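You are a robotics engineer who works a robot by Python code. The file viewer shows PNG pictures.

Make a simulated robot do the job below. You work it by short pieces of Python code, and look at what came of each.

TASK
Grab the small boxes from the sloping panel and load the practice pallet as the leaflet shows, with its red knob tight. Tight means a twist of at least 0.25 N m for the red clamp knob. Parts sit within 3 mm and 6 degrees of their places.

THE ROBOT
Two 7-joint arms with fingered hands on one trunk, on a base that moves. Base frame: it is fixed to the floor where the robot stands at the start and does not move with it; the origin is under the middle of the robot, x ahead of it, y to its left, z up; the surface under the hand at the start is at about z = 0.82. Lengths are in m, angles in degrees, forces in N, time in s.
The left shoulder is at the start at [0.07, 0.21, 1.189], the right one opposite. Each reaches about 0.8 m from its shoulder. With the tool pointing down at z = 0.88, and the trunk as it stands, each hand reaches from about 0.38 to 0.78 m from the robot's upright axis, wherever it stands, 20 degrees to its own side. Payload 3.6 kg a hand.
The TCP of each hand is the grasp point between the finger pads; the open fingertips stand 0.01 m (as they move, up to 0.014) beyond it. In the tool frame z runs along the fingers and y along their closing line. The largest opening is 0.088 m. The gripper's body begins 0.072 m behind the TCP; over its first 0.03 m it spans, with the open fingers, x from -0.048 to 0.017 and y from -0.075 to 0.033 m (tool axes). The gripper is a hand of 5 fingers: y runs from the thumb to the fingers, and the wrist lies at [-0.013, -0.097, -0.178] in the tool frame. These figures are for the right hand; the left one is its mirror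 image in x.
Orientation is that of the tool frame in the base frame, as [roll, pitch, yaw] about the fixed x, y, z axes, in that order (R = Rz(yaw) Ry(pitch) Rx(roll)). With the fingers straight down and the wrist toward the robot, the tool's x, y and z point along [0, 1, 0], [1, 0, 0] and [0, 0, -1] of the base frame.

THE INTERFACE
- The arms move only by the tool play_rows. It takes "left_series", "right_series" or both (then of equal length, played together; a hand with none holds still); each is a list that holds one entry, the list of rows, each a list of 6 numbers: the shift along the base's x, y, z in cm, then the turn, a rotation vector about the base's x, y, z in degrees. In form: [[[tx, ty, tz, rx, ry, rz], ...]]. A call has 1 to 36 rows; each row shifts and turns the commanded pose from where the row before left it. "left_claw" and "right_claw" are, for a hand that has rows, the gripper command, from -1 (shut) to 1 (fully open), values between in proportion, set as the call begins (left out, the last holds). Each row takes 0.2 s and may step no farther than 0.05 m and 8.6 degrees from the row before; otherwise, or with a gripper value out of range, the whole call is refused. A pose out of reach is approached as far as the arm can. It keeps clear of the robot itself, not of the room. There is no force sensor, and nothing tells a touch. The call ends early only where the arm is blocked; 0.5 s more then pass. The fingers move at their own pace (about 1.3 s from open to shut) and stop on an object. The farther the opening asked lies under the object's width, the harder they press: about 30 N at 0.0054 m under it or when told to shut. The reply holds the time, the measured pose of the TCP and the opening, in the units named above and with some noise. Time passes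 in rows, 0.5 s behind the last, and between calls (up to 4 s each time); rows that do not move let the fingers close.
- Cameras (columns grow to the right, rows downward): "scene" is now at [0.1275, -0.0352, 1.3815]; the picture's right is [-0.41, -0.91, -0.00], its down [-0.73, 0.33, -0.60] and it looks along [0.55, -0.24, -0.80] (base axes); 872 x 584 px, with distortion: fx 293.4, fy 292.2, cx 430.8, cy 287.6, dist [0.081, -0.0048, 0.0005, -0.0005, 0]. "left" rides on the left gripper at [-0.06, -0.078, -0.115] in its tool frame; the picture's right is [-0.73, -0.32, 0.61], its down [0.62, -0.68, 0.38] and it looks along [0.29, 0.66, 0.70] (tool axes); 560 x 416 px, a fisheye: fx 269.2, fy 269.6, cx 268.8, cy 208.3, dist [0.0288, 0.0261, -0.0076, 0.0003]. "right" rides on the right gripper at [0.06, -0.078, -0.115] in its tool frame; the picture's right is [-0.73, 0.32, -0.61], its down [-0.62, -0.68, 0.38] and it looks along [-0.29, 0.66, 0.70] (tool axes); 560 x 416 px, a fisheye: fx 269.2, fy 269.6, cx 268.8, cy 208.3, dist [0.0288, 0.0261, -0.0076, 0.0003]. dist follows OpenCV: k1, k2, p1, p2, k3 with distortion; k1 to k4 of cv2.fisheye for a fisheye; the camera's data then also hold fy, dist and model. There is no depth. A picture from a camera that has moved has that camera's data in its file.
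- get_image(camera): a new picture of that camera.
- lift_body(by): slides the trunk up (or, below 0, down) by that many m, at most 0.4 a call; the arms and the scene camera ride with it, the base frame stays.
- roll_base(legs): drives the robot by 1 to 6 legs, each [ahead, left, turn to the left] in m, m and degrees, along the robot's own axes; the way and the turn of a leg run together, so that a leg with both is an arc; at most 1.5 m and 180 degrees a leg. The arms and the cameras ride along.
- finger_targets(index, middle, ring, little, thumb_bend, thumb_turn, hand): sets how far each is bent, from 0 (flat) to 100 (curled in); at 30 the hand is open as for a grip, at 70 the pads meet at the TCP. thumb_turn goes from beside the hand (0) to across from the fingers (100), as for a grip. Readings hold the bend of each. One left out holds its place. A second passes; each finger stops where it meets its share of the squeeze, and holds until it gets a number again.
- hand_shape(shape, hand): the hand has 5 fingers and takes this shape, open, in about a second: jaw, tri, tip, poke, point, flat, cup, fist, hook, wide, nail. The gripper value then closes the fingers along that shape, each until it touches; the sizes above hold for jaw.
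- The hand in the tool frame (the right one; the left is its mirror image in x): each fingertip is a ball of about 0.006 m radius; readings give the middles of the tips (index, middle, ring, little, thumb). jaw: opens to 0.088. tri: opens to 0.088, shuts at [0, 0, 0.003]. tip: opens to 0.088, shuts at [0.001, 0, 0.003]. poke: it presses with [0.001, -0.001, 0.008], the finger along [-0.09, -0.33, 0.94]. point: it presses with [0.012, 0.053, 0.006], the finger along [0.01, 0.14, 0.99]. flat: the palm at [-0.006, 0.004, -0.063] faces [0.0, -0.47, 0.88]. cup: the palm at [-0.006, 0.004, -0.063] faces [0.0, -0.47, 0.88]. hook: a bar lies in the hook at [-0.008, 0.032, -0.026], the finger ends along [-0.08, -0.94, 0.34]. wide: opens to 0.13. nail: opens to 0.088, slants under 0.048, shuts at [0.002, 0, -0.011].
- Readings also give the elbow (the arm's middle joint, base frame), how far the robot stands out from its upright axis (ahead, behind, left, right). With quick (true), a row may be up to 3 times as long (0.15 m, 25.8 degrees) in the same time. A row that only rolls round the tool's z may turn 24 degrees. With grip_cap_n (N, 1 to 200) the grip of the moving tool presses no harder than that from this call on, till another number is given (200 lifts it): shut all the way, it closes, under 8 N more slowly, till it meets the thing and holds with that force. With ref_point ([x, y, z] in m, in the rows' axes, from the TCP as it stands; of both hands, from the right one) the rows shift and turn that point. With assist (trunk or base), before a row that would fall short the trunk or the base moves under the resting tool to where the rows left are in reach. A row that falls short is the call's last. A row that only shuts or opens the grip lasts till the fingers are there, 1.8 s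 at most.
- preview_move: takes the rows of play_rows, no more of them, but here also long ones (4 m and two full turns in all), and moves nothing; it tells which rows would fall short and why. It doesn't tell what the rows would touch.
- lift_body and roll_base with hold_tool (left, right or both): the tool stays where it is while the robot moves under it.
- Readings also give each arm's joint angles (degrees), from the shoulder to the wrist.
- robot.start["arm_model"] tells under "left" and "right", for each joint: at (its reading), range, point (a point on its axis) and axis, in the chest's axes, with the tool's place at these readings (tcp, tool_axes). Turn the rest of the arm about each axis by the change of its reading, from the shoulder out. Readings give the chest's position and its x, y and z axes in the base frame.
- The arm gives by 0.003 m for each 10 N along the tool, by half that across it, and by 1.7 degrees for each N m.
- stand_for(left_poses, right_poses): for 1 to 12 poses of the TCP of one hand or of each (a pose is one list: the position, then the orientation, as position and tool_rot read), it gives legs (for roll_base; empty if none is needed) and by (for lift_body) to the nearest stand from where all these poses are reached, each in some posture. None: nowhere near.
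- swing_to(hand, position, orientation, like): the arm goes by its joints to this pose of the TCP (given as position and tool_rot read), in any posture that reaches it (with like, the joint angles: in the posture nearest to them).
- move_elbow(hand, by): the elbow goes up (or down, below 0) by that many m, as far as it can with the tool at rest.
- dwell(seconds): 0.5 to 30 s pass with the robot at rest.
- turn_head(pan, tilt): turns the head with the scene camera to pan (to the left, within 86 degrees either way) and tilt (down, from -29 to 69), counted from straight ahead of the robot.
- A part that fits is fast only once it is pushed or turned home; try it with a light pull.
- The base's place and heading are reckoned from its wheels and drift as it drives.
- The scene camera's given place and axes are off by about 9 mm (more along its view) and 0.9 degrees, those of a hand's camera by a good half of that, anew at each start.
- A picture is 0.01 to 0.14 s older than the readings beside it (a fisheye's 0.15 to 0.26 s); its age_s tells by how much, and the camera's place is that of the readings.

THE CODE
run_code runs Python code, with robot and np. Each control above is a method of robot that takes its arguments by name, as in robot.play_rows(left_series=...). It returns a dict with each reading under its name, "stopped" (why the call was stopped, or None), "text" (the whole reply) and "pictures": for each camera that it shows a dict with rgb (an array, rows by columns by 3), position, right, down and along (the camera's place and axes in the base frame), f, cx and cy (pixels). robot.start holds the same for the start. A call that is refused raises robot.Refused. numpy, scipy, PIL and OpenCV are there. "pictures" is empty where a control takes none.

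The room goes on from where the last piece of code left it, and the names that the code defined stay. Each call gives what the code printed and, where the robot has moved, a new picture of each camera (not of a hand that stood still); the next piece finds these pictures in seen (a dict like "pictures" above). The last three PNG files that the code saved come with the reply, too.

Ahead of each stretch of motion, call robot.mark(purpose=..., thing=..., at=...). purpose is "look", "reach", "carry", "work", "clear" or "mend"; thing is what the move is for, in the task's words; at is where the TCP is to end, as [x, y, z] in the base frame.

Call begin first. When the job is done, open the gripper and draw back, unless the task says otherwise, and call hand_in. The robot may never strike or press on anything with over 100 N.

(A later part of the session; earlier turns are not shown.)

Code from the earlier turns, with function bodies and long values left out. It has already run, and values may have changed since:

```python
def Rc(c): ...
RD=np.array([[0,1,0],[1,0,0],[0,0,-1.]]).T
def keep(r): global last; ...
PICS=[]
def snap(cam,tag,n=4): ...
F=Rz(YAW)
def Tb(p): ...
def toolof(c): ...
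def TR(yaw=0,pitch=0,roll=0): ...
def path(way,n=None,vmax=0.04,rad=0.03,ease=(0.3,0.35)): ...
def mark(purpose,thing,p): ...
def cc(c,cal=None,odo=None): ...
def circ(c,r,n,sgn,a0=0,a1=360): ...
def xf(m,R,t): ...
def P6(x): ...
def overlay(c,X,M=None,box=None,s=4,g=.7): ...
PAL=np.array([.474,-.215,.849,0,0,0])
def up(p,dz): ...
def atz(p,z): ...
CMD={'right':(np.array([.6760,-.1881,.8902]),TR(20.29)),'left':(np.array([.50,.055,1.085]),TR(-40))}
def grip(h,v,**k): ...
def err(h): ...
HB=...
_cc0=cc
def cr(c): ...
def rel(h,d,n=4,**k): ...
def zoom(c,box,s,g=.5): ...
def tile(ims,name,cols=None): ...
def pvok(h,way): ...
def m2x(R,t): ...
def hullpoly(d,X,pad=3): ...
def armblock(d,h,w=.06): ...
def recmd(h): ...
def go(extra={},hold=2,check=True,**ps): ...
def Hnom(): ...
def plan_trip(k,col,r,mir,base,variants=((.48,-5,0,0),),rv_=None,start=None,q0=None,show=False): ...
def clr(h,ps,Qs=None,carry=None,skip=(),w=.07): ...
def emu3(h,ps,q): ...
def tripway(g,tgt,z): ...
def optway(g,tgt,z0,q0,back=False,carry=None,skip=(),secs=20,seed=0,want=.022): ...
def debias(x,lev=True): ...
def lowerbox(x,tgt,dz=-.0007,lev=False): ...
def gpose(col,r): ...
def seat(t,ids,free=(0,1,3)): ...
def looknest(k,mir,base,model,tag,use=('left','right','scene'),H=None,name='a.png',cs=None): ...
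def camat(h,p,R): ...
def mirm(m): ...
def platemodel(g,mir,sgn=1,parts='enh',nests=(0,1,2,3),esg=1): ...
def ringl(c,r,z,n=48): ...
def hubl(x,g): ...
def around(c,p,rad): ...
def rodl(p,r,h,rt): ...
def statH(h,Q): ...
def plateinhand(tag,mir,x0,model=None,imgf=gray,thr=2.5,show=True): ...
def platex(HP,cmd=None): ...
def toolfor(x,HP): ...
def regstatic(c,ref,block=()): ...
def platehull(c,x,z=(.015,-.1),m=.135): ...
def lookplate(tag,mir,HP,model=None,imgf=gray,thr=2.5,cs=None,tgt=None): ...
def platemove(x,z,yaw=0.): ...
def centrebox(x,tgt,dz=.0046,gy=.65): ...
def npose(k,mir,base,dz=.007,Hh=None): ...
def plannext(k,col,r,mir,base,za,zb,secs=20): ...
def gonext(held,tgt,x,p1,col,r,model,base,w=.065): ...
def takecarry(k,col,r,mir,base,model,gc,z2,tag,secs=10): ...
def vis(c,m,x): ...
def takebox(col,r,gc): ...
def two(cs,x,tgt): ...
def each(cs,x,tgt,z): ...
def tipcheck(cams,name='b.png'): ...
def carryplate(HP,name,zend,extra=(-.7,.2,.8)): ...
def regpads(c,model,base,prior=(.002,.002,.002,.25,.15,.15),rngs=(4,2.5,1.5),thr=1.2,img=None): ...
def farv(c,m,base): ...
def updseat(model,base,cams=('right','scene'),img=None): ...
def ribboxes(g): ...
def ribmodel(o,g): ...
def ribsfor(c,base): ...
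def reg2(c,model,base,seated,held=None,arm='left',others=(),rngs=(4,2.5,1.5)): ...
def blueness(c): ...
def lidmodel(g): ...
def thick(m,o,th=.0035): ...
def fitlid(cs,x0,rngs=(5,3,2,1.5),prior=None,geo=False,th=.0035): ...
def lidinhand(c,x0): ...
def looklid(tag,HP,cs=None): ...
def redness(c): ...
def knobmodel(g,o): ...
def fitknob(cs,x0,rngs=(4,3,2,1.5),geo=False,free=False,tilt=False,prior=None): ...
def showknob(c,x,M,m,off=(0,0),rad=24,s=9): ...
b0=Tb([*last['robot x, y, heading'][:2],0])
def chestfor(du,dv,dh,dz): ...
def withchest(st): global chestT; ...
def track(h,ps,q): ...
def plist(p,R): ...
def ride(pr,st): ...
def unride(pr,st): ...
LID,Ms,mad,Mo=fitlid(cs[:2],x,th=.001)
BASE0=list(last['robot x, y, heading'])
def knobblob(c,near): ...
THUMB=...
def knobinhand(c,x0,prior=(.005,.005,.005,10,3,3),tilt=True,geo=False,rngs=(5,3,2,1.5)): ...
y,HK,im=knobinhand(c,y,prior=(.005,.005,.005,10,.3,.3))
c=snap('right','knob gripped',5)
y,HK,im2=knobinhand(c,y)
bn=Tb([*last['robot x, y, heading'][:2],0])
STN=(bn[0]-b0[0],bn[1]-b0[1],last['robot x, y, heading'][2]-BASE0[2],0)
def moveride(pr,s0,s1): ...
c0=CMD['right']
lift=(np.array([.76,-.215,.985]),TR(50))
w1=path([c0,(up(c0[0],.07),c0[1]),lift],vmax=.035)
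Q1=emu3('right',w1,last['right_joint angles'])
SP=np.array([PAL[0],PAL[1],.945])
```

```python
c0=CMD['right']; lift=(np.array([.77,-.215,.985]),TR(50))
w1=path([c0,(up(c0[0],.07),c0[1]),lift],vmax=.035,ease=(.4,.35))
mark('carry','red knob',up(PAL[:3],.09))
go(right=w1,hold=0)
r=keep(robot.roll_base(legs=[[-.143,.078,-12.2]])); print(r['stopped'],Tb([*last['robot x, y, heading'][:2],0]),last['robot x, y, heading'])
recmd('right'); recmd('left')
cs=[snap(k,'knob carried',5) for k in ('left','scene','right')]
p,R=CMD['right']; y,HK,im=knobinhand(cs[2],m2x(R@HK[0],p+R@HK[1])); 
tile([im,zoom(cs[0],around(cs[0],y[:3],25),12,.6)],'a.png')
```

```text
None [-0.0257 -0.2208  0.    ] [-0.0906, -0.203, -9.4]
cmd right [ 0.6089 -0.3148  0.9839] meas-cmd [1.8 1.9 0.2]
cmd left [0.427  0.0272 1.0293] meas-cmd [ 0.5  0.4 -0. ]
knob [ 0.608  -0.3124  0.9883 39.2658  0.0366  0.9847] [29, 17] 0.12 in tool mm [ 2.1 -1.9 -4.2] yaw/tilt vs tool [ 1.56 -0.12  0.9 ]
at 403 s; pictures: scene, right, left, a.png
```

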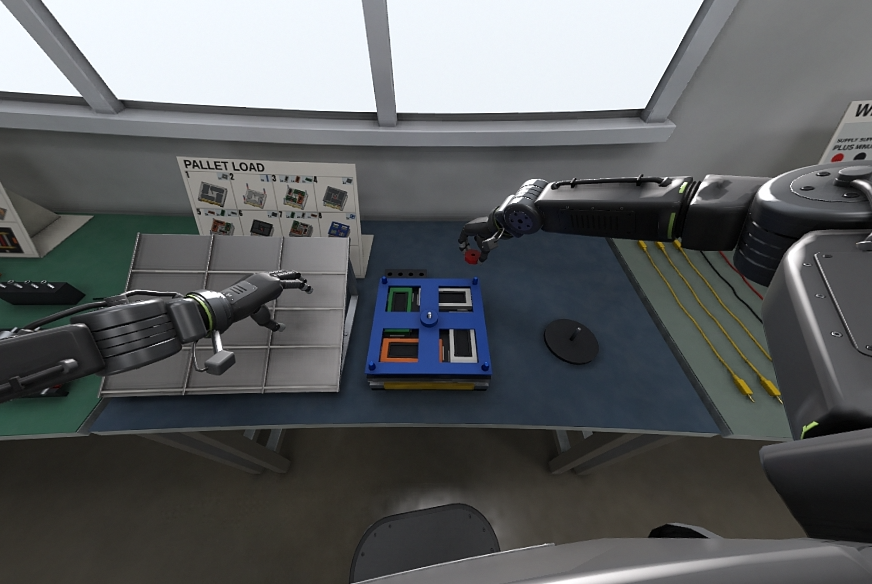

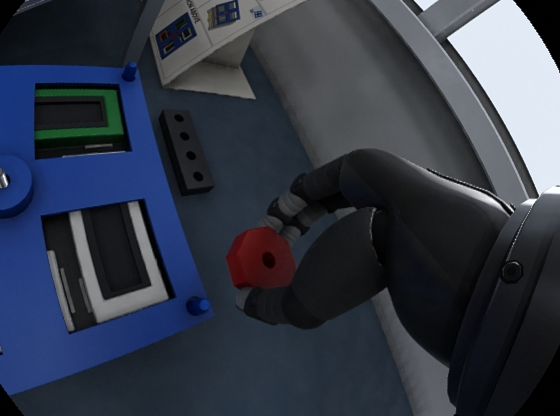

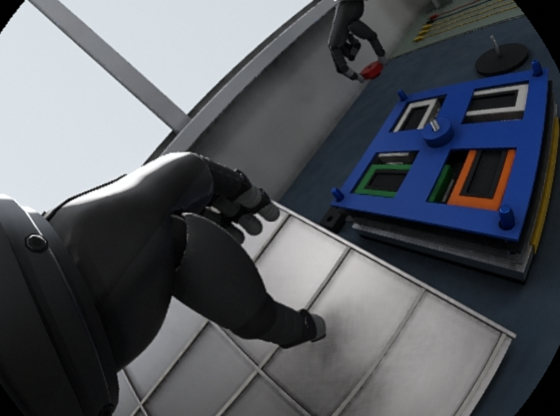

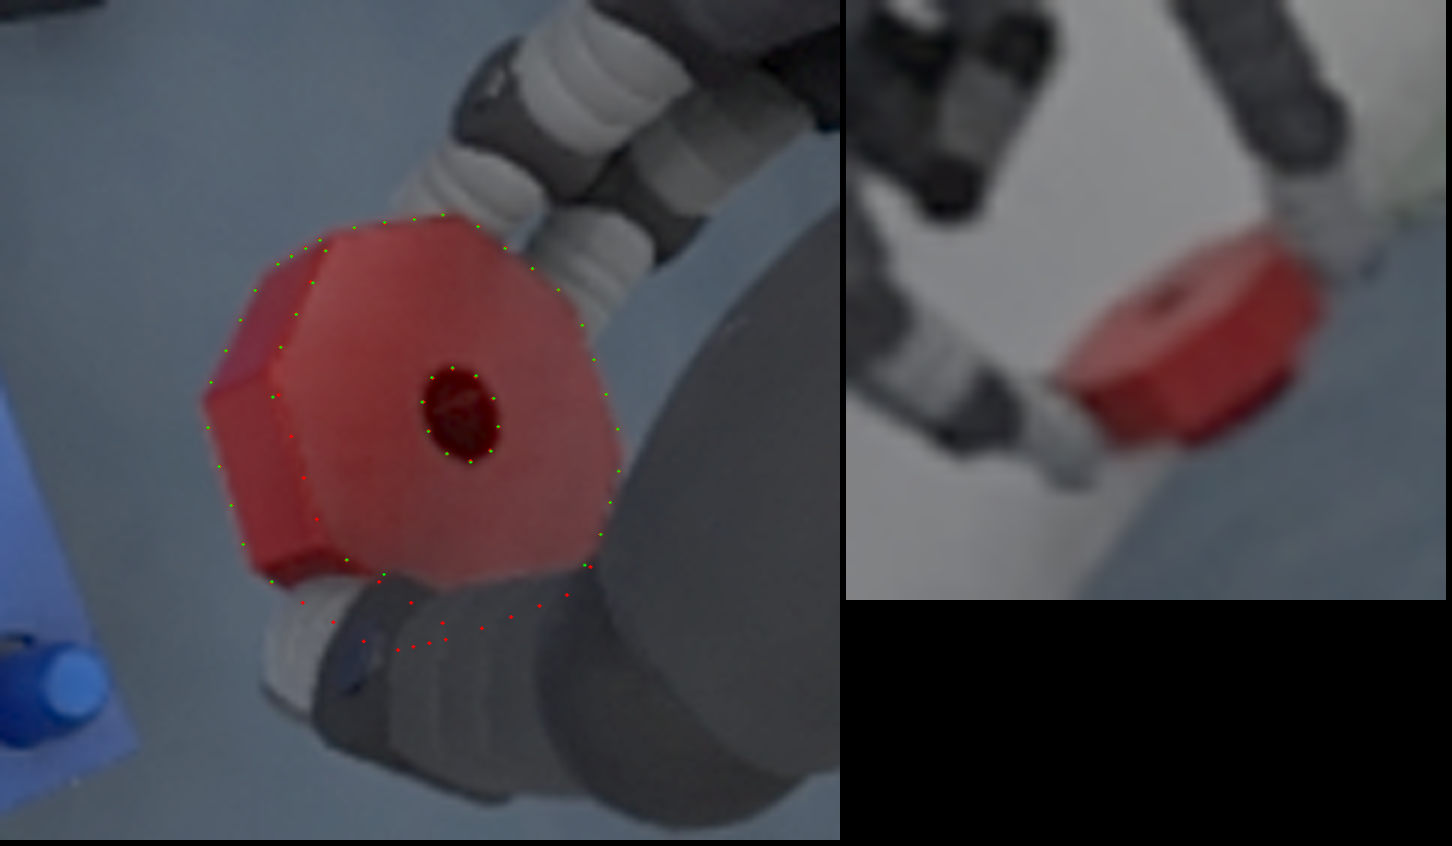

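```python
f6=np.array([1e3,1e3,1e3,1,1,1])
def blocks(c):
    if c['cam']=='right': return list(HB['right'])
    return list(HB.get(c['cam'],[]))+armblock(_cc0(c),'right')
def reglid(c,x0,extra=(),rngs=(6,4,3,2,1.5),quiet=False):
    """camera pose from the lid, in the frame where the lid is at LID"""
    c.pop('reg',None); c['block']=blocks(c)+list(extra)
    y,Ms,mad,Mo=fitlid([c],x0,rngs=rngs,prior=[.004,.004,.002,.5,.25,.25],th=.001)
    R1,t1=P6(y); R2,t2=P6(LID); Q=R2@R1.T; d=cc(c); Rn=Rc(d)@Q.T
    d=dict(d); d.update(position=Q@(d['position']-t1)+t2,right=Rn[0],down=Rn[1],along=Rn[2]); d.pop('reg',None); c['reg']=d
    if not quiet: print('  lid by',c['cam'],((y-LID)*f6).round(2),int(Ms[0]['ok'].sum()),round(mad,2))
    return y,Ms[0],Mo[0]
out=[reglid(c,LID) for c in cs]
tile([overlay(cr(c),xf(o[2],*P6(LID))[0],o[1],s=s,g=.6) for c,o,s in zip(cs,out,(3,4,2))],'a.png')
print(LID,PAL)
```

```text
lid by left [ 2.31 -0.4  -0.69 -0.15 -0.01  0.1 ] 254 0.22
  lid by scene [ 0.68 -0.12  0.   -0.07 -0.18  0.04] 260 0.13
  lid by right [ 3.28  0.41  0.13 -0.11  0.04  0.1 ] 131 0.17
[ 0.4784 -0.2121  0.9078 -0.168   0.1004 -0.0828] [ 0.4779 -0.2124  0.8505 -0.1889  0.0022  0.0089]
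at 403 s; pictures: a.png
```

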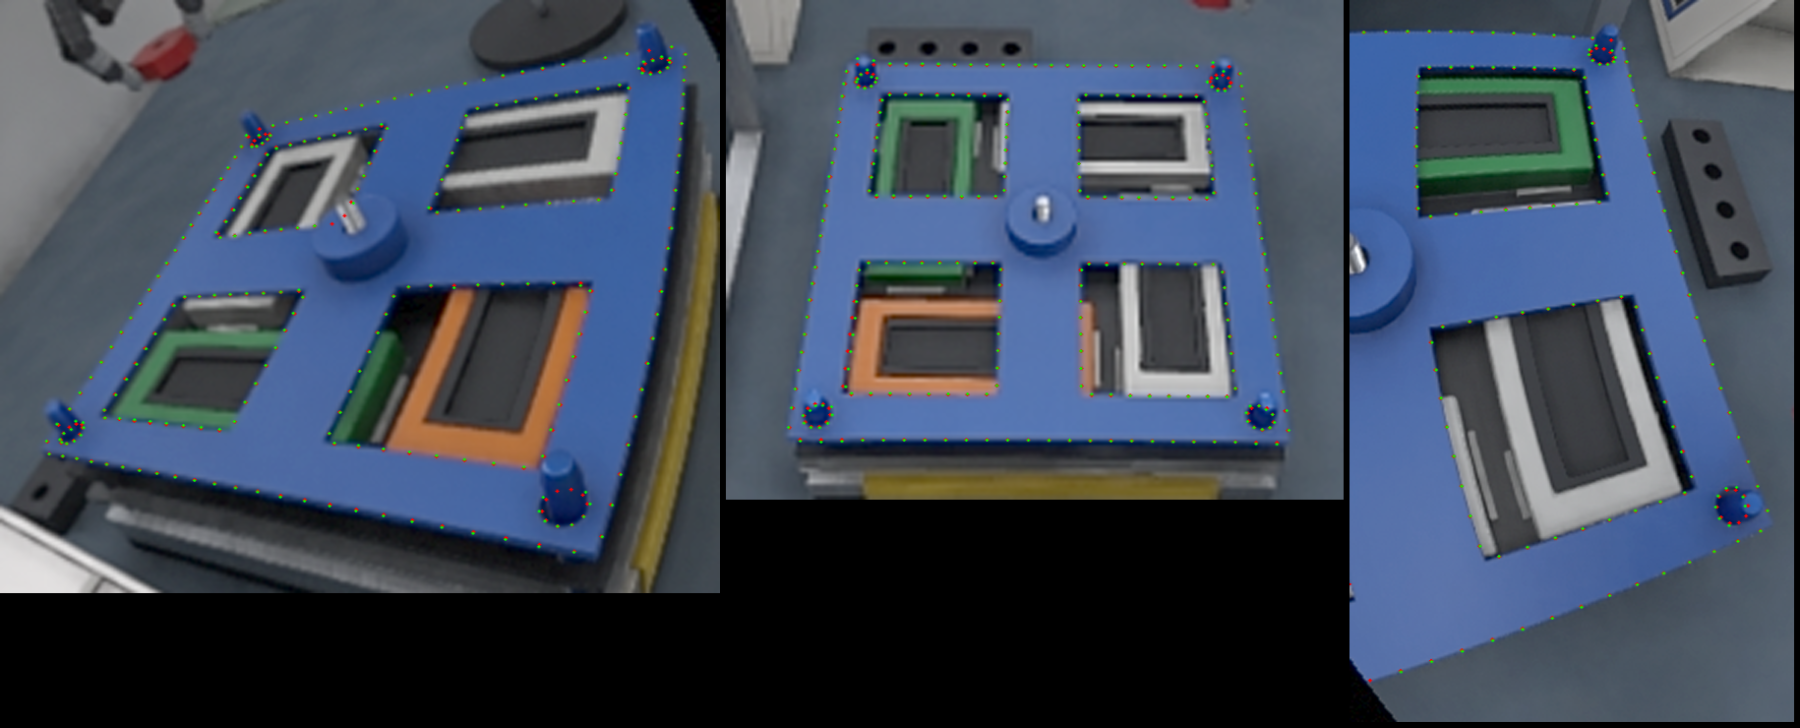

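```python
cF=[c for c in PICS if c['tag']=='lid free']; cF=[dict(c) for c in cF]
for c in cF:
    c.pop('reg',None); c['block']=list(HB.get(c['cam'],[]))+([hullpoly(cc(c),np.vstack([circ(np.array([.49,-.222,z]),.06,10,1)[0] for z in (.97,1.2)]))] if c['cam']!='right' else [])
    y,Ms,mad,Mo=fitlid([c],LID,rngs=(5,3,2,1.5),prior=[.004,.004,.002,.5,.25,.25],th=.001)
    R1,t1=P6(y); R2,t2=P6(LID); Q=R2@R1.T; d=cc(c); Rn=Rc(d)@Q.T
    d=dict(d); d.update(position=Q@(d['position']-t1)+t2,right=Rn[0],down=Rn[1],along=Rn[2]); c['reg']=d; print(c['cam'],((y-LID)*f6).round(2),mad)
S0=up(PAL[:3],.0845)
def studov(c,S,rad,s):
    X=np.vstack([circ(S,.003,16,1)[0],circ(atz(S,LID[2]+.0136),.004,16,1)[0],circ(up(LID[:3],.0136),.005,20,1)[0],circ(up(LID[:3],.0136),.0193,40,1)[0]])
    b=around(c,up(S,-.007),rad); b=(max(0,b[0]),)+b[1:]
    return overlay(cr(c),X,None,box=b,s=s,g=.7)
tile([studov(cF[2],S0,30,14),studov(cs[0],S0,20,21),studov(cs[2],S0,30,14),studov(cs[1],S0,14,30)],'a.png',2)
```

```text
left [-0.7   0.52 -1.87 -0.1   0.05  0.01] 0.2602478026087153
scene [-0.28  0.83  0.26 -0.06 -0.34  0.15] 0.12283068107405336
right [ 1.56  0.68  1.49 -0.05 -0.01  0.04] 0.1729173068451616
at 403 s; pictures: a.png
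```

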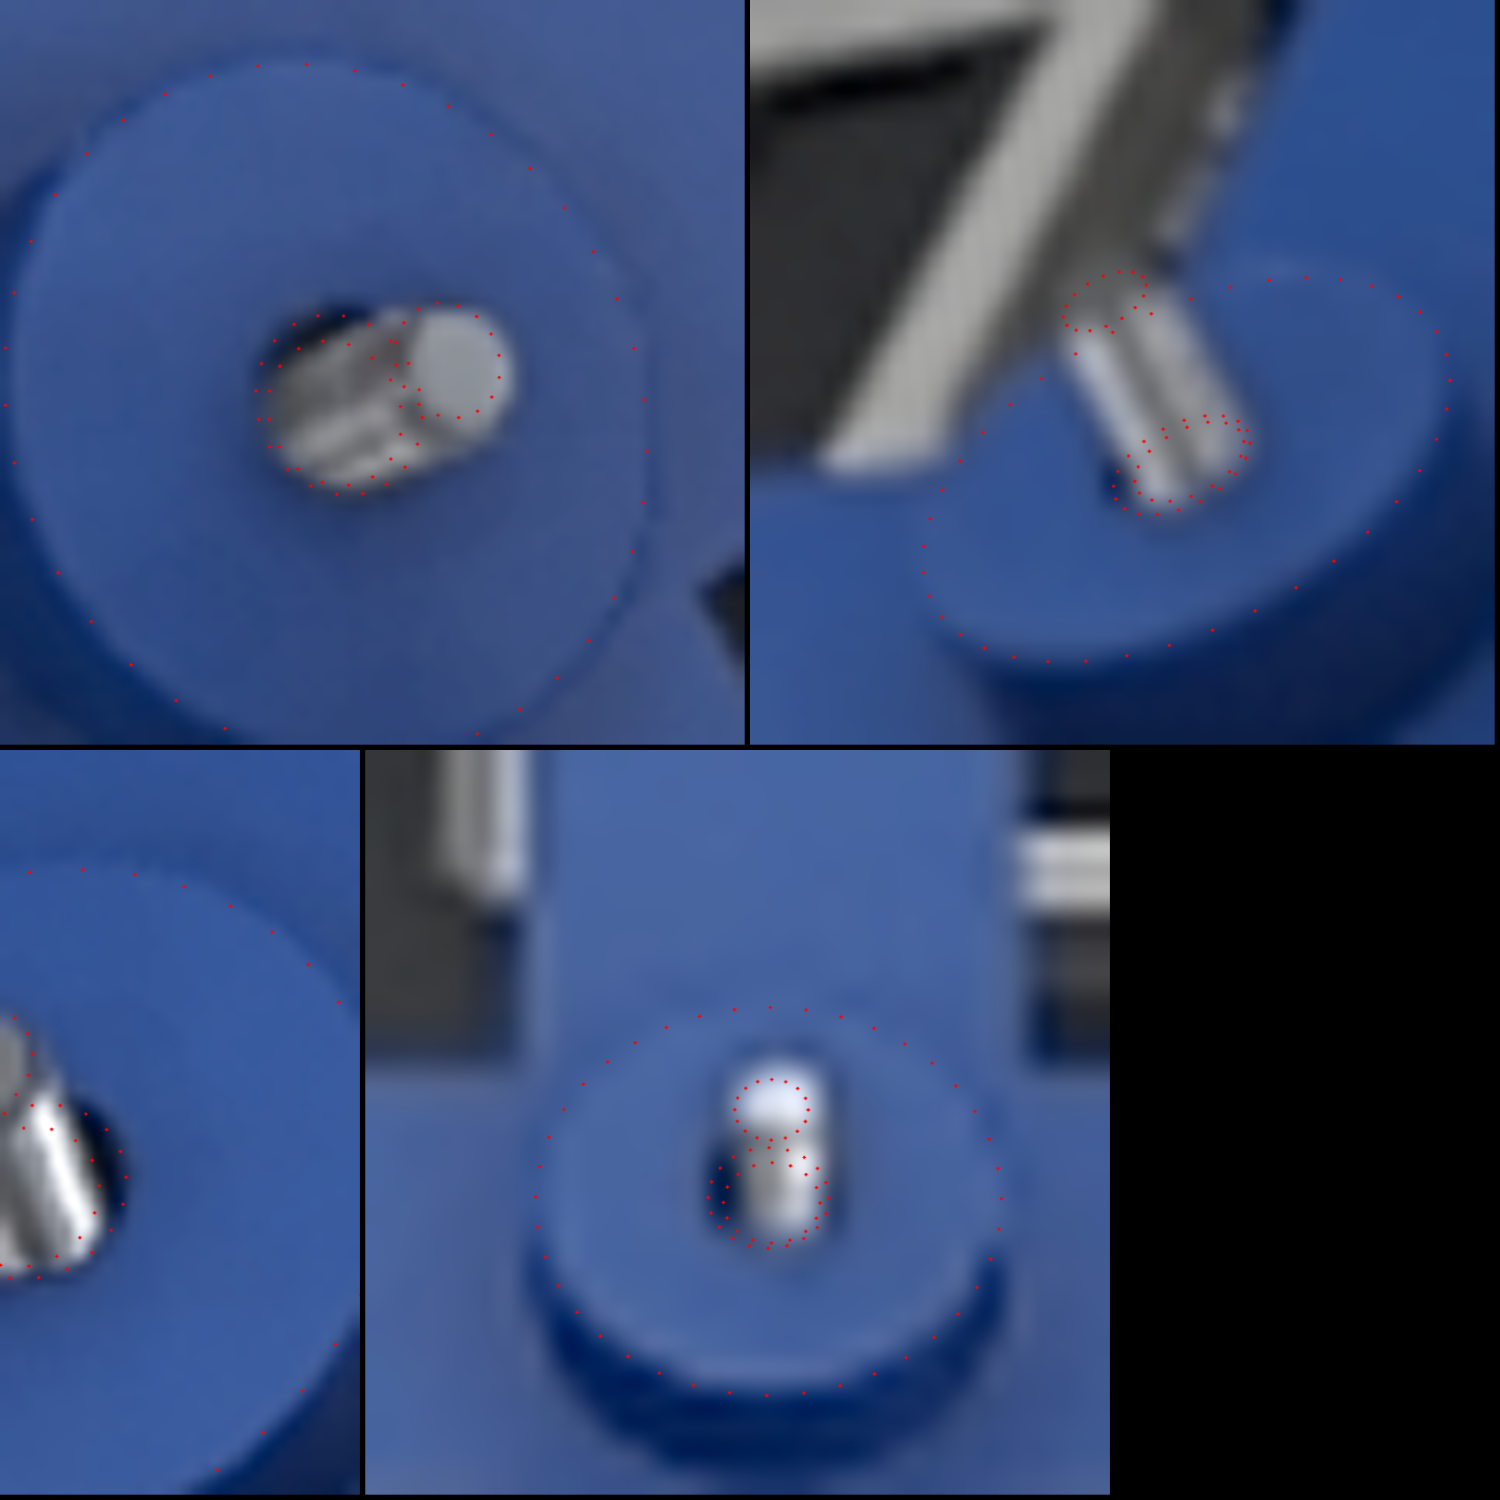

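```python
STUD=np.array([PAL[0],PAL[1]-.0006,.9353]); ODO=np.array([.0018,0,0]); KH=.018
hk=HK[1].copy(); Y1=125
def knobtool(top,yaw,hk): R=TR(yaw); return (np.array(top)-R@hk,R)
c0=CMD['right']; g=knobtool(up(STUD,KH+.012)+ODO,Y1,hk)
way=path([c0,(up(g[0],.022),TR(Y1-6)),g],vmax=.035,rad=.025,ease=(.25,.45))
Q=emu3('right',way,last['right_joint angles']); print(len(way),statH('right',Q),Q[-1].round(0),pvok('right',way))
mark('carry','red knob',g[0]); go(right=way,hold=3); err('right')
def lookknob(tag,hk0,x0=None,show=True):
    cs=[snap(k,tag,5) for k in ('left','scene','right')]
    p,R=CMD['right']; xg=m2x(R@hk0[0],p+R@hk0[1]) if x0 is None else x0
    y,H,im=knobinhand(cs[2],xg)
    kb=lambda c:[hullpoly(cc(c),np.vstack([circ(up(y[:3],z),.03,10,1)[0] for z in (-.02,.03)]))]
    out=[reglid(c,np.r_[LID[:3]+ODO,LID[3:]],extra=kb(c)) for c in cs]
    R1,t1=P6(out[2][0]); R2,t2=P6(LID); Qq=R2@R1.T; Ry_,ty=P6(y); yr=m2x(Qq@Ry_,Qq@(ty-t1)+t2)
    cs[0]['block']=[]; cs[2]['block']=[THUMB]
    yl,Ml,madl,Mol,_,_=fitknob([cs[0]],yr,rngs=(3,2,1.5),prior=[.003,.003,.003,1,.5,.5],tilt=True)
    y2,M2,mad2,Mo2,_,_=fitknob([cs[0],cs[2]],yr,rngs=(3,2,1.5),prior=[.005,.005,.005,5,2,2],tilt=True)
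    ref=np.r_[STUD[:2],LID[2]+.0136,0,0,0]
    for n_,v in (('right',yr),('left',yl),('both',y2)): print('  knob top - stud/hub',n_,((v-ref)*f6).round(2))
    if show: tile([im,showknob(cs[0],y2,M2[0],Mo2[0],rad=26,s=16)],'a.png')
    return y2,yr,H,cs,out
y2,yr,HK,cs,out=lookknob('knob above',HK)
```

```text
19 margin 14(j6) travel 238 maxstep 10 [ 78.  29. -96.  75. 121. -67. -82.] (True, 'every row is in reach')
right at [ 0.4804 -0.2091  0.9604] [124.9  -0.1   0.2] meas-cmd mm [ 0.1  1.1 -0.7] deg [-0.03  0.18 -0.08] w 0.0304 q [79, 29, -96, 75, 121, -66, -81] t 407.7
knob [  0.4786  -0.2118   0.9646 127.3768   0.1472  -1.4743] [30, 20] 0.16 in tool mm [ 3.  -1.2 -4.1] yaw/tilt vs tool [ 2.46  0.23 -1.64]
  lid by left [ 0.05  0.29 -1.39 -0.16 -0.1   0.1 ] 206 0.24
  lid by scene [ 0.34 -0.08  0.1  -0.03 -0.16  0.1 ] 215 0.15
  lid by right [ 2.15 -1.82 -0.43 -0.17 -0.08  0.14] 154 0.29
  knob top - stud/hub right [ -1.33   3.13  43.62 127.55   0.21  -1.33]
  knob top - stud/hub left [ -1.67   2.95  44.31 127.38   1.01  -2.24]
  knob top - stud/hub both [ -1.34   2.79  44.05 127.22   0.73  -1.49]
at 408 s; pictures: scene, right, a.png
```

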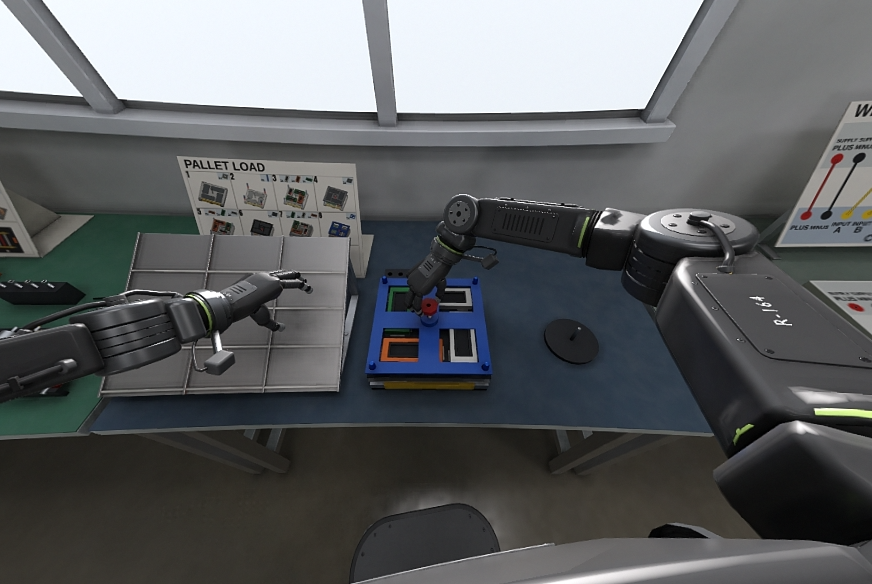

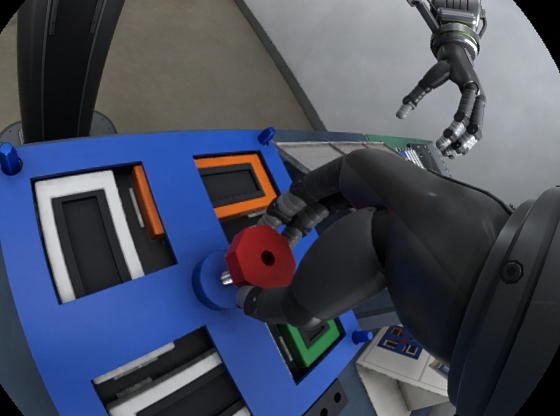

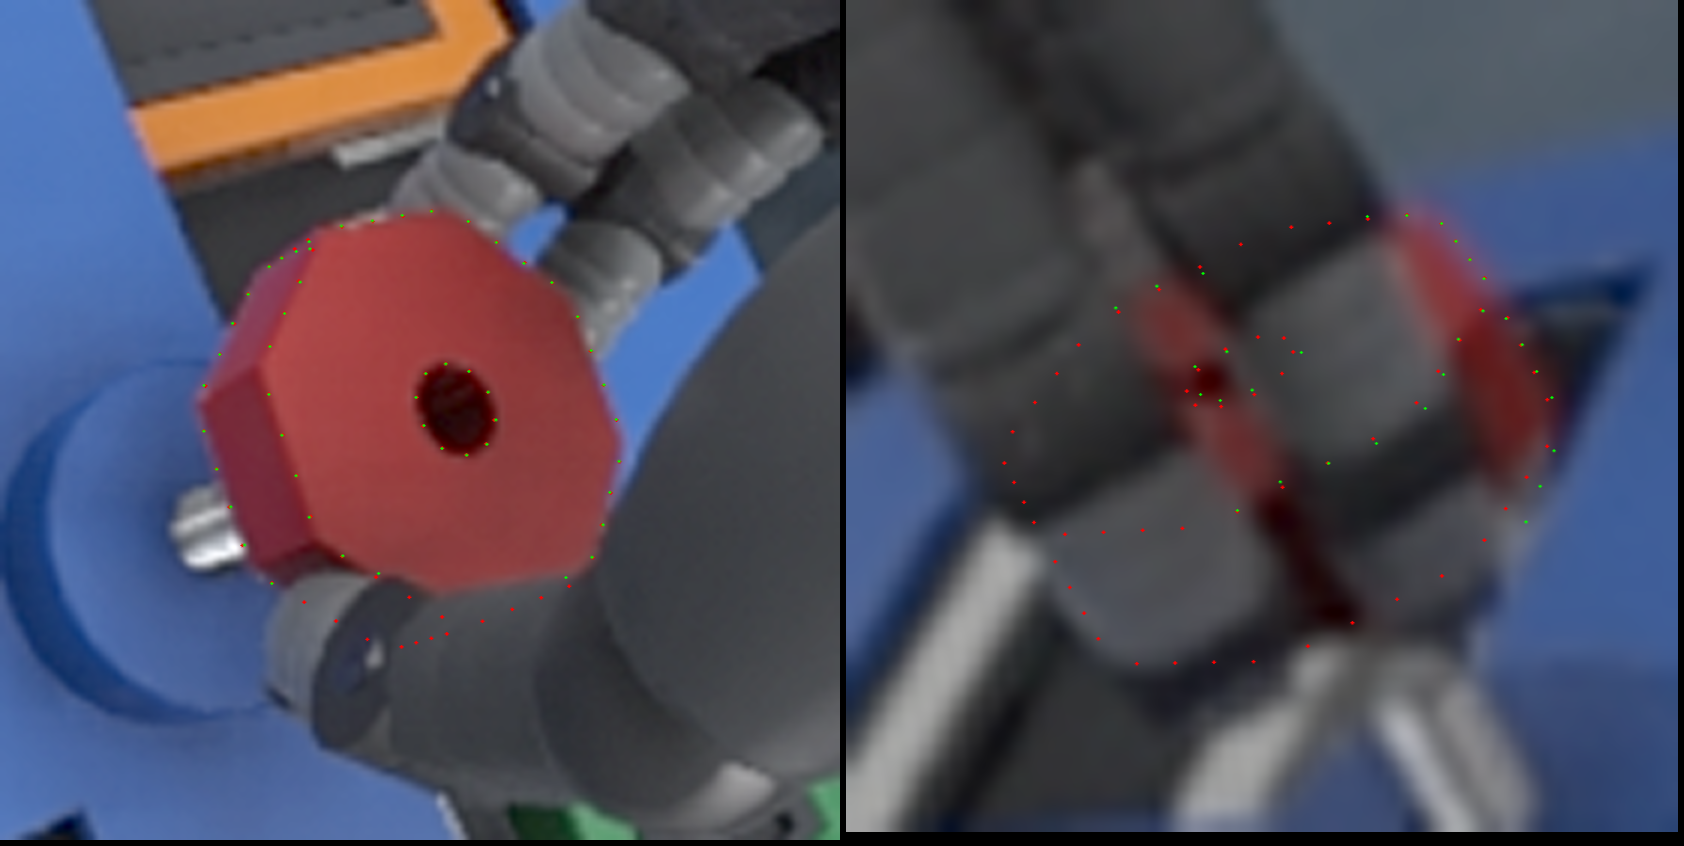

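```python
def lookknob(tag,hk0,x0=None,show=True,cs=None):
    cs=[snap(k,tag,5) for k in ('left','scene','right')] if cs is None else cs
    p,R=CMD['right']; xg=m2x(R@hk0[0],p+R@hk0[1]) if x0 is None else x0
    y,H,im=knobinhand(cs[2],xg)
    kb=lambda c:[hullpoly(cc(c),np.vstack([circ(up(y[:3],z),.03,10,1)[0] for z in (-.02,.03)]))]
    out=[reglid(c,np.r_[LID[:3]+ODO,LID[3:]],extra=kb(c)) for c in cs]
    R1,t1=P6(out[2][0]); R2,t2=P6(LID); Qq=R2@R1.T; Ry_,ty=P6(y); yr=m2x(Qq@Ry_,Qq@(ty-t1)+t2)
    cs[0]['block']=[]; cs[1]['block']=[]; cs[2]['block']=[THUMB]
    ys,Ml,madl,Mol,_,_=fitknob([cs[1]],yr,rngs=(3,2,1.5),prior=[.003,.003,.0003,1,.5,.5],tilt=True)
    y2,M2,mad2,Mo2,_,_=fitknob(cs,yr,rngs=(3,2,1.5),prior=[.005,.005,.005,5,2,2],tilt=True)
    ref=np.r_[STUD[:2],LID[2]+.0136,0,0,0]
    for n_,v in (('right',yr),('scene',ys),('all',y2)): print('  knob top - stud/hub',n_,((v-ref)*f6).round(2))
    if show: tile([im,showknob(cs[0],y2,M2[0],Mo2[0],rad=26,s=12),showknob(cs[1],y2,M2[1],Mo2[1],rad=24,s=12)],'a.png')
    return y2,yr,H,cs,out
y2,yr,HK,cs,out=lookknob('',HK,cs=cs)
tile([studov(c,STUD,r_,s_) for c,r_,s_ in zip(cs,(26,22,50),(11,13,6))],'b.png')
```

```text
knob [  0.4786  -0.2118   0.9646 127.3787   0.1614  -1.5006] [30, 20] 0.16 in tool mm [ 3.  -1.2 -4.1] yaw/tilt vs tool [ 2.46  0.25 -1.66]
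  lid by left [ 0.05  0.29 -1.39 -0.16 -0.1   0.1 ] 206 0.24
  lid by scene [ 0.34 -0.08  0.1  -0.03 -0.16  0.1 ] 215 0.15
  lid by right [ 2.15 -1.82 -0.43 -0.17 -0.08  0.14] 154 0.29
  knob top - stud/hub right [ -1.33   3.13  43.61 127.55   0.22  -1.35]
  knob top - stud/hub scene [ -0.23   2.04  43.57 133.83   0.07  -1.46]
  knob top - stud/hub all [ -1.3    2.72  44.15 127.36   0.74  -1.42]
at 408 s; pictures: a.png, b.png
```

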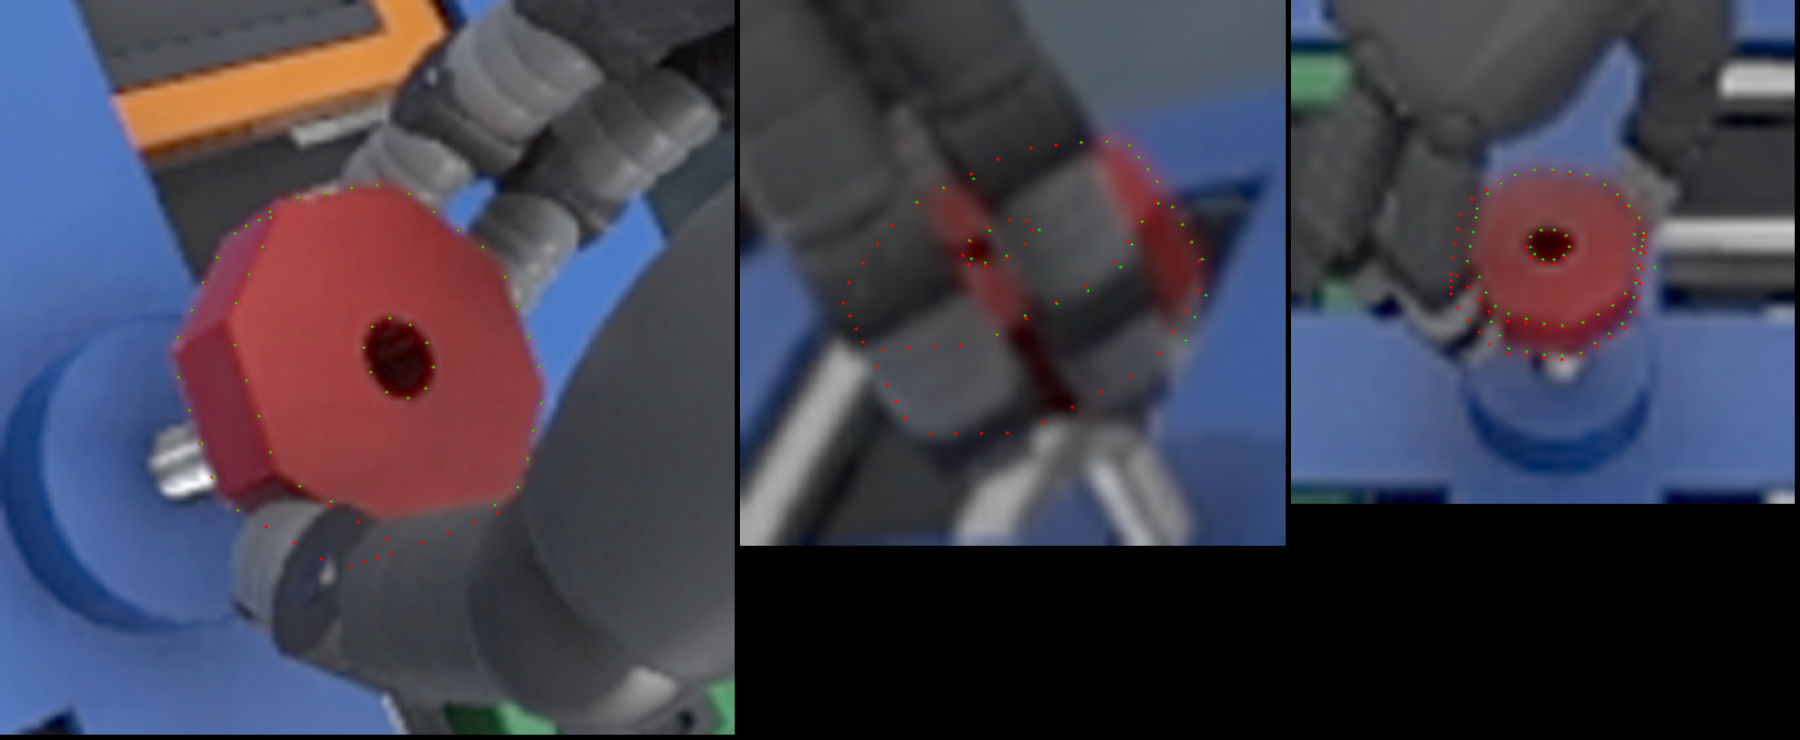

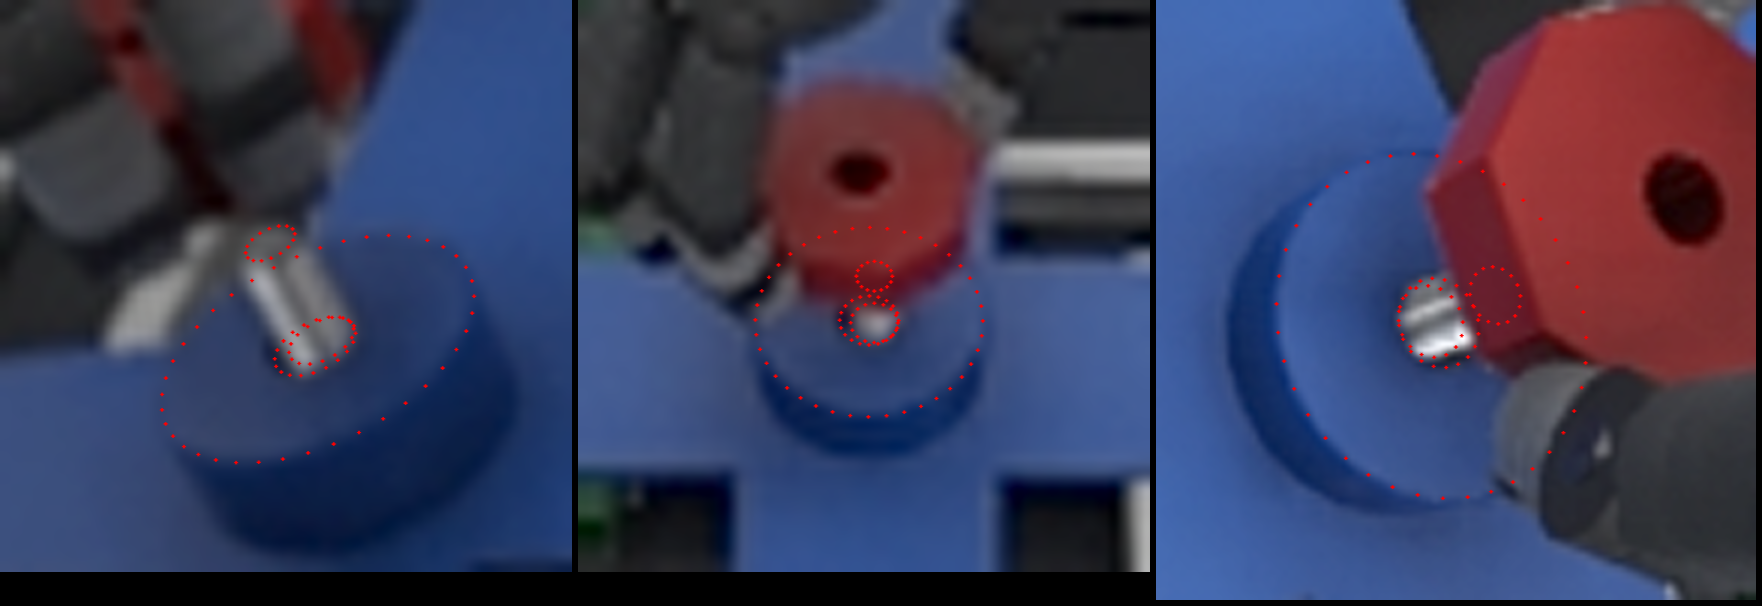

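```python
c0=CMD['right']; g=(c0[0]+[.0010,-.0024,-.0105],c0[1])
go(right=path([c0,(atz(g[0],c0[0][2]-.004),c0[1]),g],n=4,rad=.003),hold=2); err('right')
y2,yr,HK,cs,out=lookknob('knob mouth',HK)
```

```text
right at [ 0.4815 -0.2114  0.9509] [124.9  -0.1   0.1] meas-cmd mm [0.2 1.2 0.3] deg [ 0.03  0.17 -0.09] w 0.0304 q [78, 28, -96, 74, 120, -66, -82] t 409.0
knob [  0.4802  -0.214    0.9552 128.4973   0.0991  -1.5744] [30, 20] 0.12 in tool mm [ 2.6 -1.4 -4.3] yaw/tilt vs tool [ 3.59  0.22 -1.69]
  lid by left [-0.02  0.31 -1.39 -0.2  -0.09  0.07] 202 0.23
  lid by scene [ 0.39 -0.09  0.06 -0.04 -0.19  0.13] 214 0.15
  lid by right [ 2.63 -1.34  0.39 -0.13 -0.14  0.12] 154 0.23
  knob top - stud/hub right [ -0.16   0.42  33.44 128.62   0.1   -1.39]
  knob top - stud/hub scene [  0.83  -0.25  33.38 129.15  -0.31  -1.41]
  knob top - stud/hub all [ -0.13  -0.02  34.01 128.46   0.62  -1.35]
at 409 s; pictures: scene, right, a.png
```

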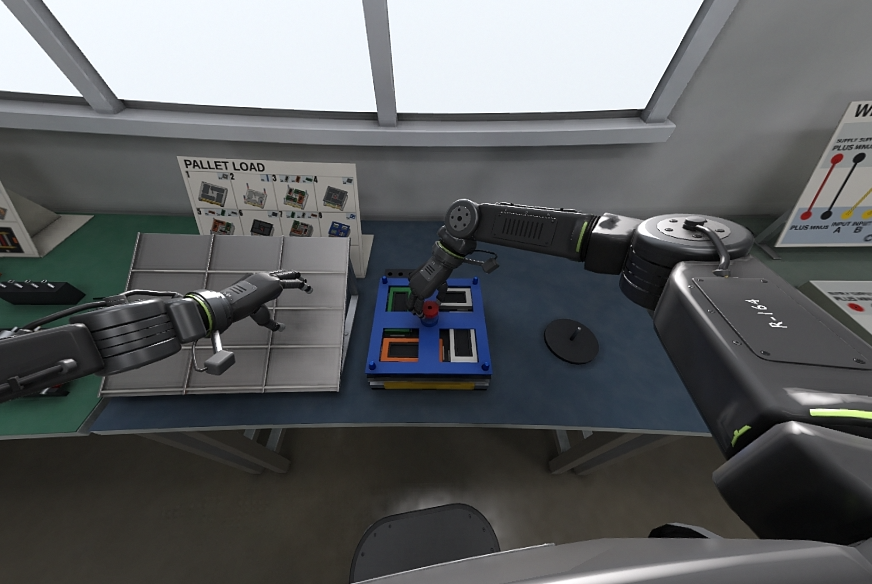

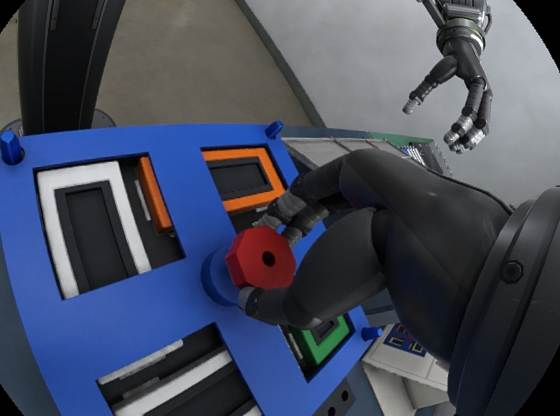

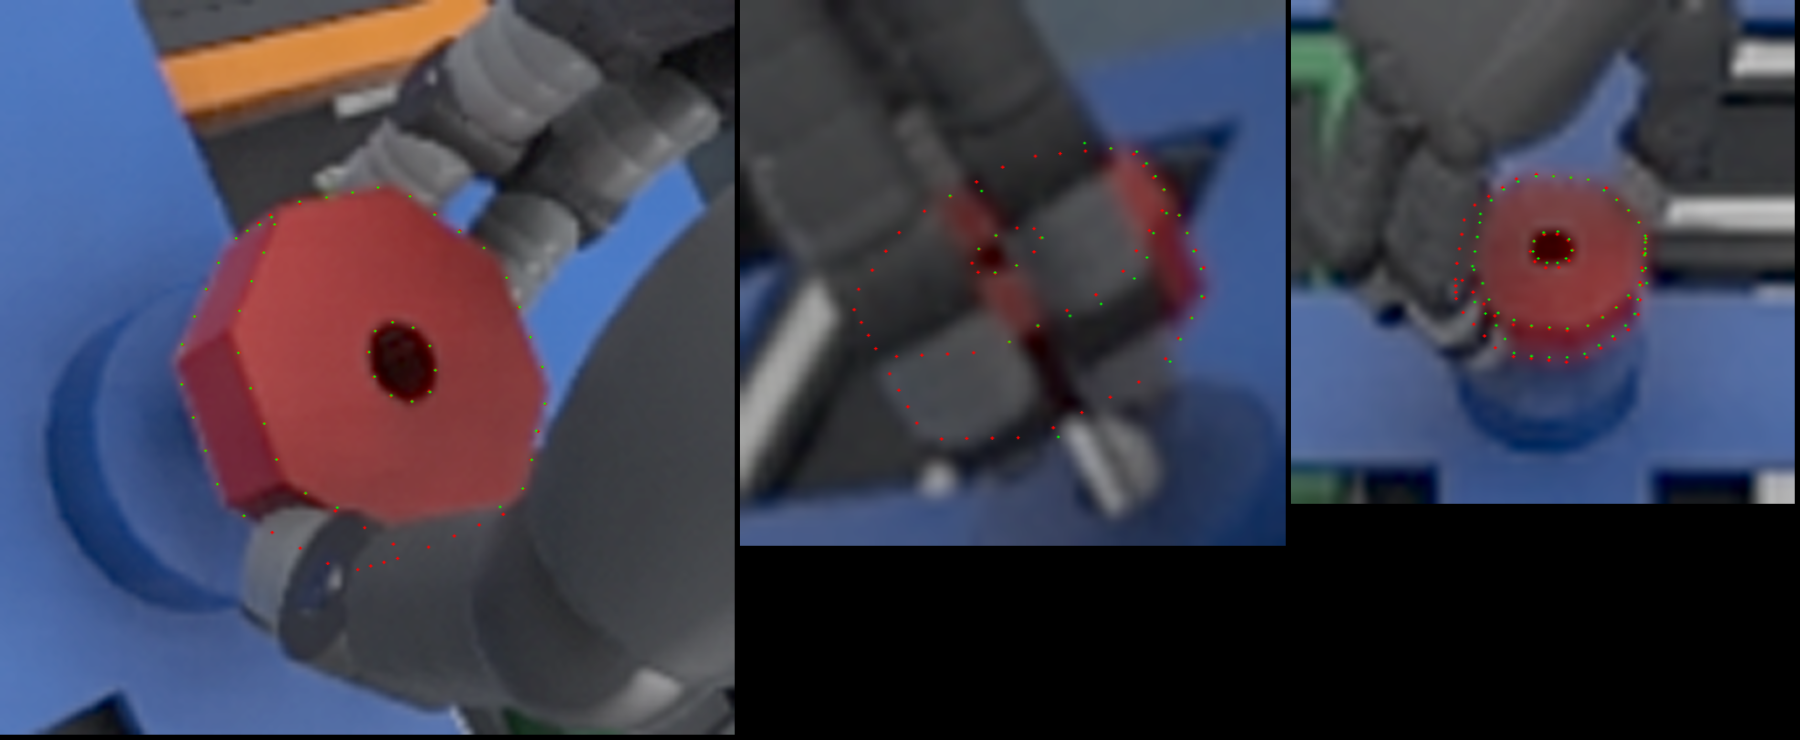

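```python
rel('right',[0,0,-.006],n=3); err('right')
y2,yr,HK,cs,out=lookknob('knob on',HK)
```

```text
right at [ 0.4819 -0.2124  0.9449] [125.   -0.1   0.1] meas-cmd mm [0.6 0.3 0.3] deg [-0.02  0.16 -0.05] w 0.0304 q [77, 28, -96, 74, 120, -66, -83] t 410.1
knob [  0.4806  -0.2148   0.9489 128.5115   0.1078  -1.6856] [30, 20] 0.14 in tool mm [ 2.5 -1.2 -4. ] yaw/tilt vs tool [ 3.56  0.2  -1.82]
  lid by left [ 0.03  0.22 -1.47 -0.2  -0.1   0.09] 203 0.25
  lid by scene [ 0.39 -0.12  0.11 -0.05 -0.17  0.09] 209 0.14
  lid by right [ 2.98 -2.1   0.32 -0.11 -0.17  0.09] 155 0.22
  knob top - stud/hub right [ -0.13   0.36  27.2  128.62   0.07  -1.49]
  knob top - stud/hub scene [  1.14  -0.53  27.15 128.86  -0.41  -1.57]
  knob top - stud/hub all [ -0.03  -0.37  28.16 128.15   0.67  -1.45]
at 410 s; pictures: scene, right, a.png
```

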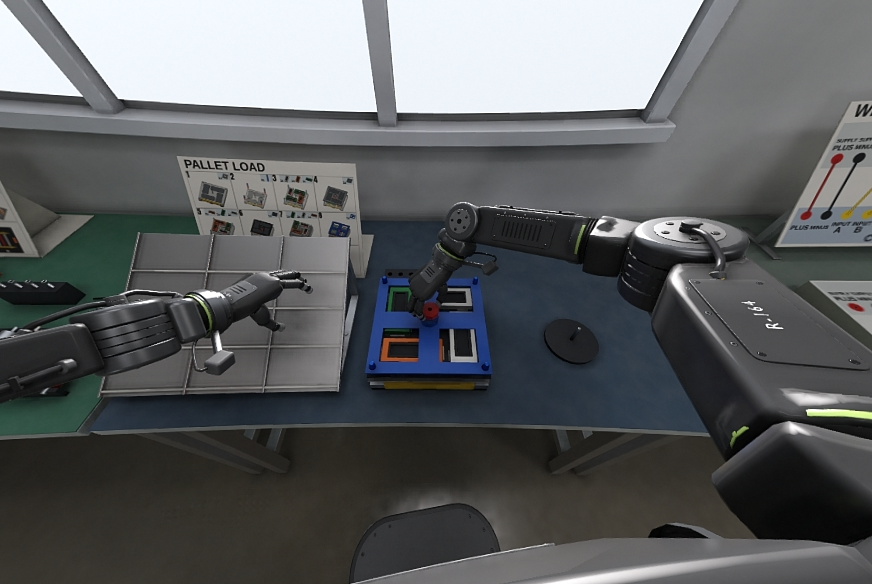

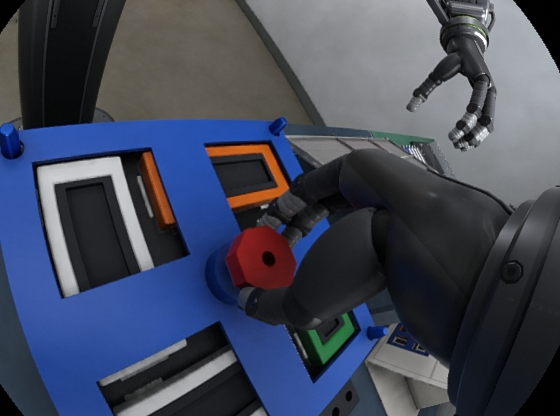

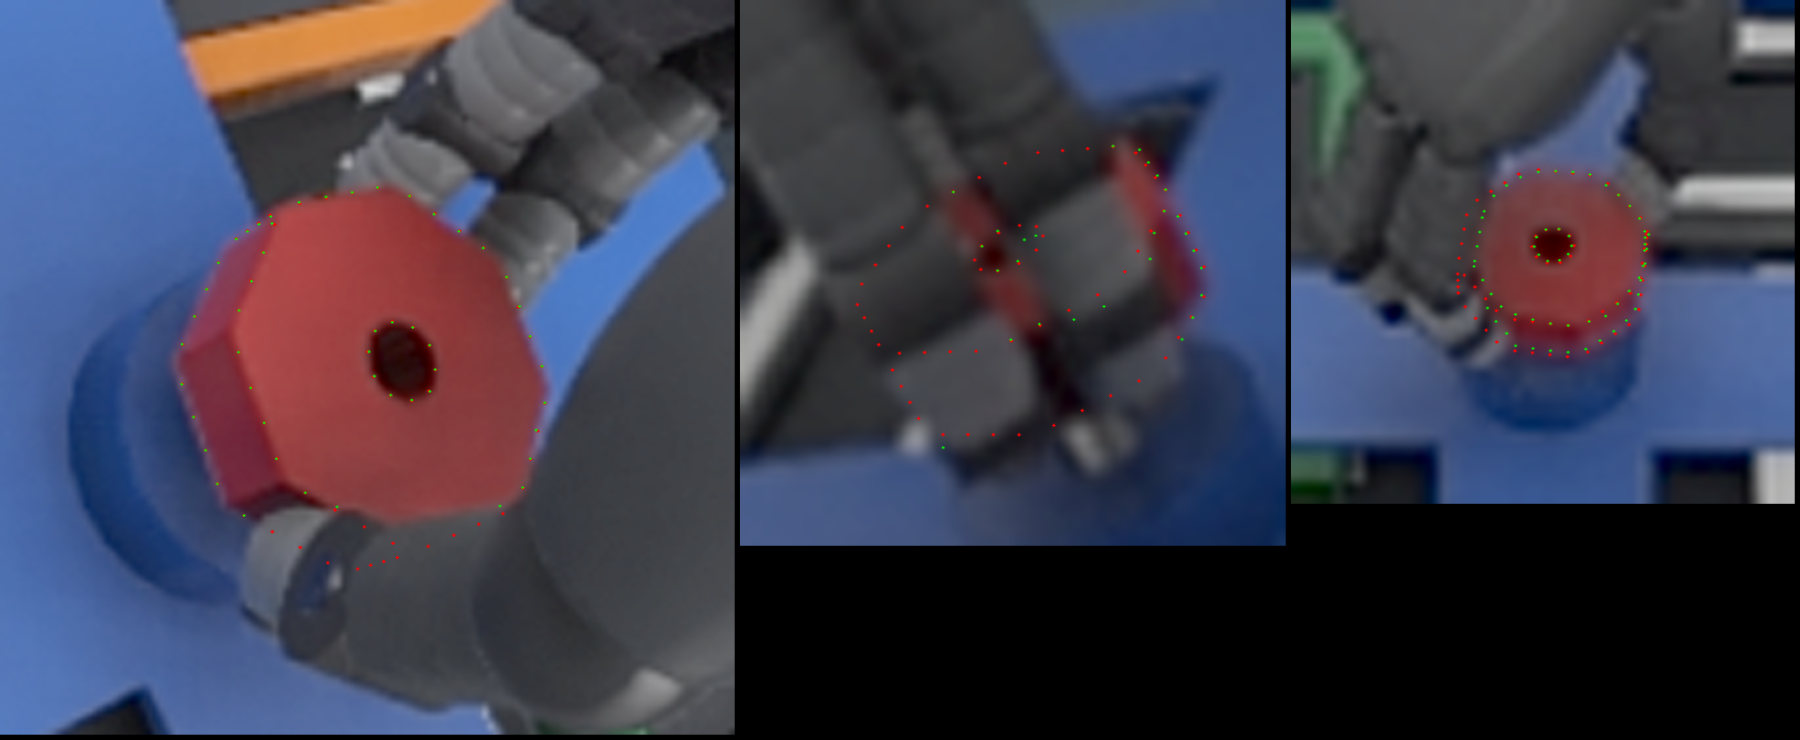

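```python
rel('right',[0,0,-.0045],n=3); err('right')
y2,yr,HK,cs,out=lookknob('knob on 2',HK)
```

```text
right at [ 0.481  -0.2109  0.94  ] [125.   -0.1   0.1] meas-cmd mm [-0.3  1.8 -0.1] deg [ 0.05  0.12 -0.04] w 0.0295 q [76, 28, -96, 73, 120, -66, -83] t 411.7
knob [  0.4795  -0.2139   0.9442 128.7807  -0.4318   0.0554] [29, 20] 0.13 in tool mm [ 3.  -1.6 -4.2] yaw/tilt vs tool [ 3.82 -0.32 -0.  ]
  lid by left [-0.06  0.05 -1.36 -0.21 -0.11  0.06] 200 0.23
  lid by scene [ 0.41 -0.13  0.02 -0.04 -0.15  0.14] 207 0.13
  lid by right [ 2.   -1.62  0.34 -0.09 -0.18  0.14] 152 0.23
  knob top - stud/hub right [ -0.21   0.77  22.51 128.87  -0.44   0.29]
  knob top - stud/hub scene [  1.06  -0.4   22.46 128.71  -0.7    0.44]
  knob top - stud/hub all [ -0.09   0.03  23.47 128.45   0.13   0.46]
at 412 s; pictures: scene, right, a.png
```

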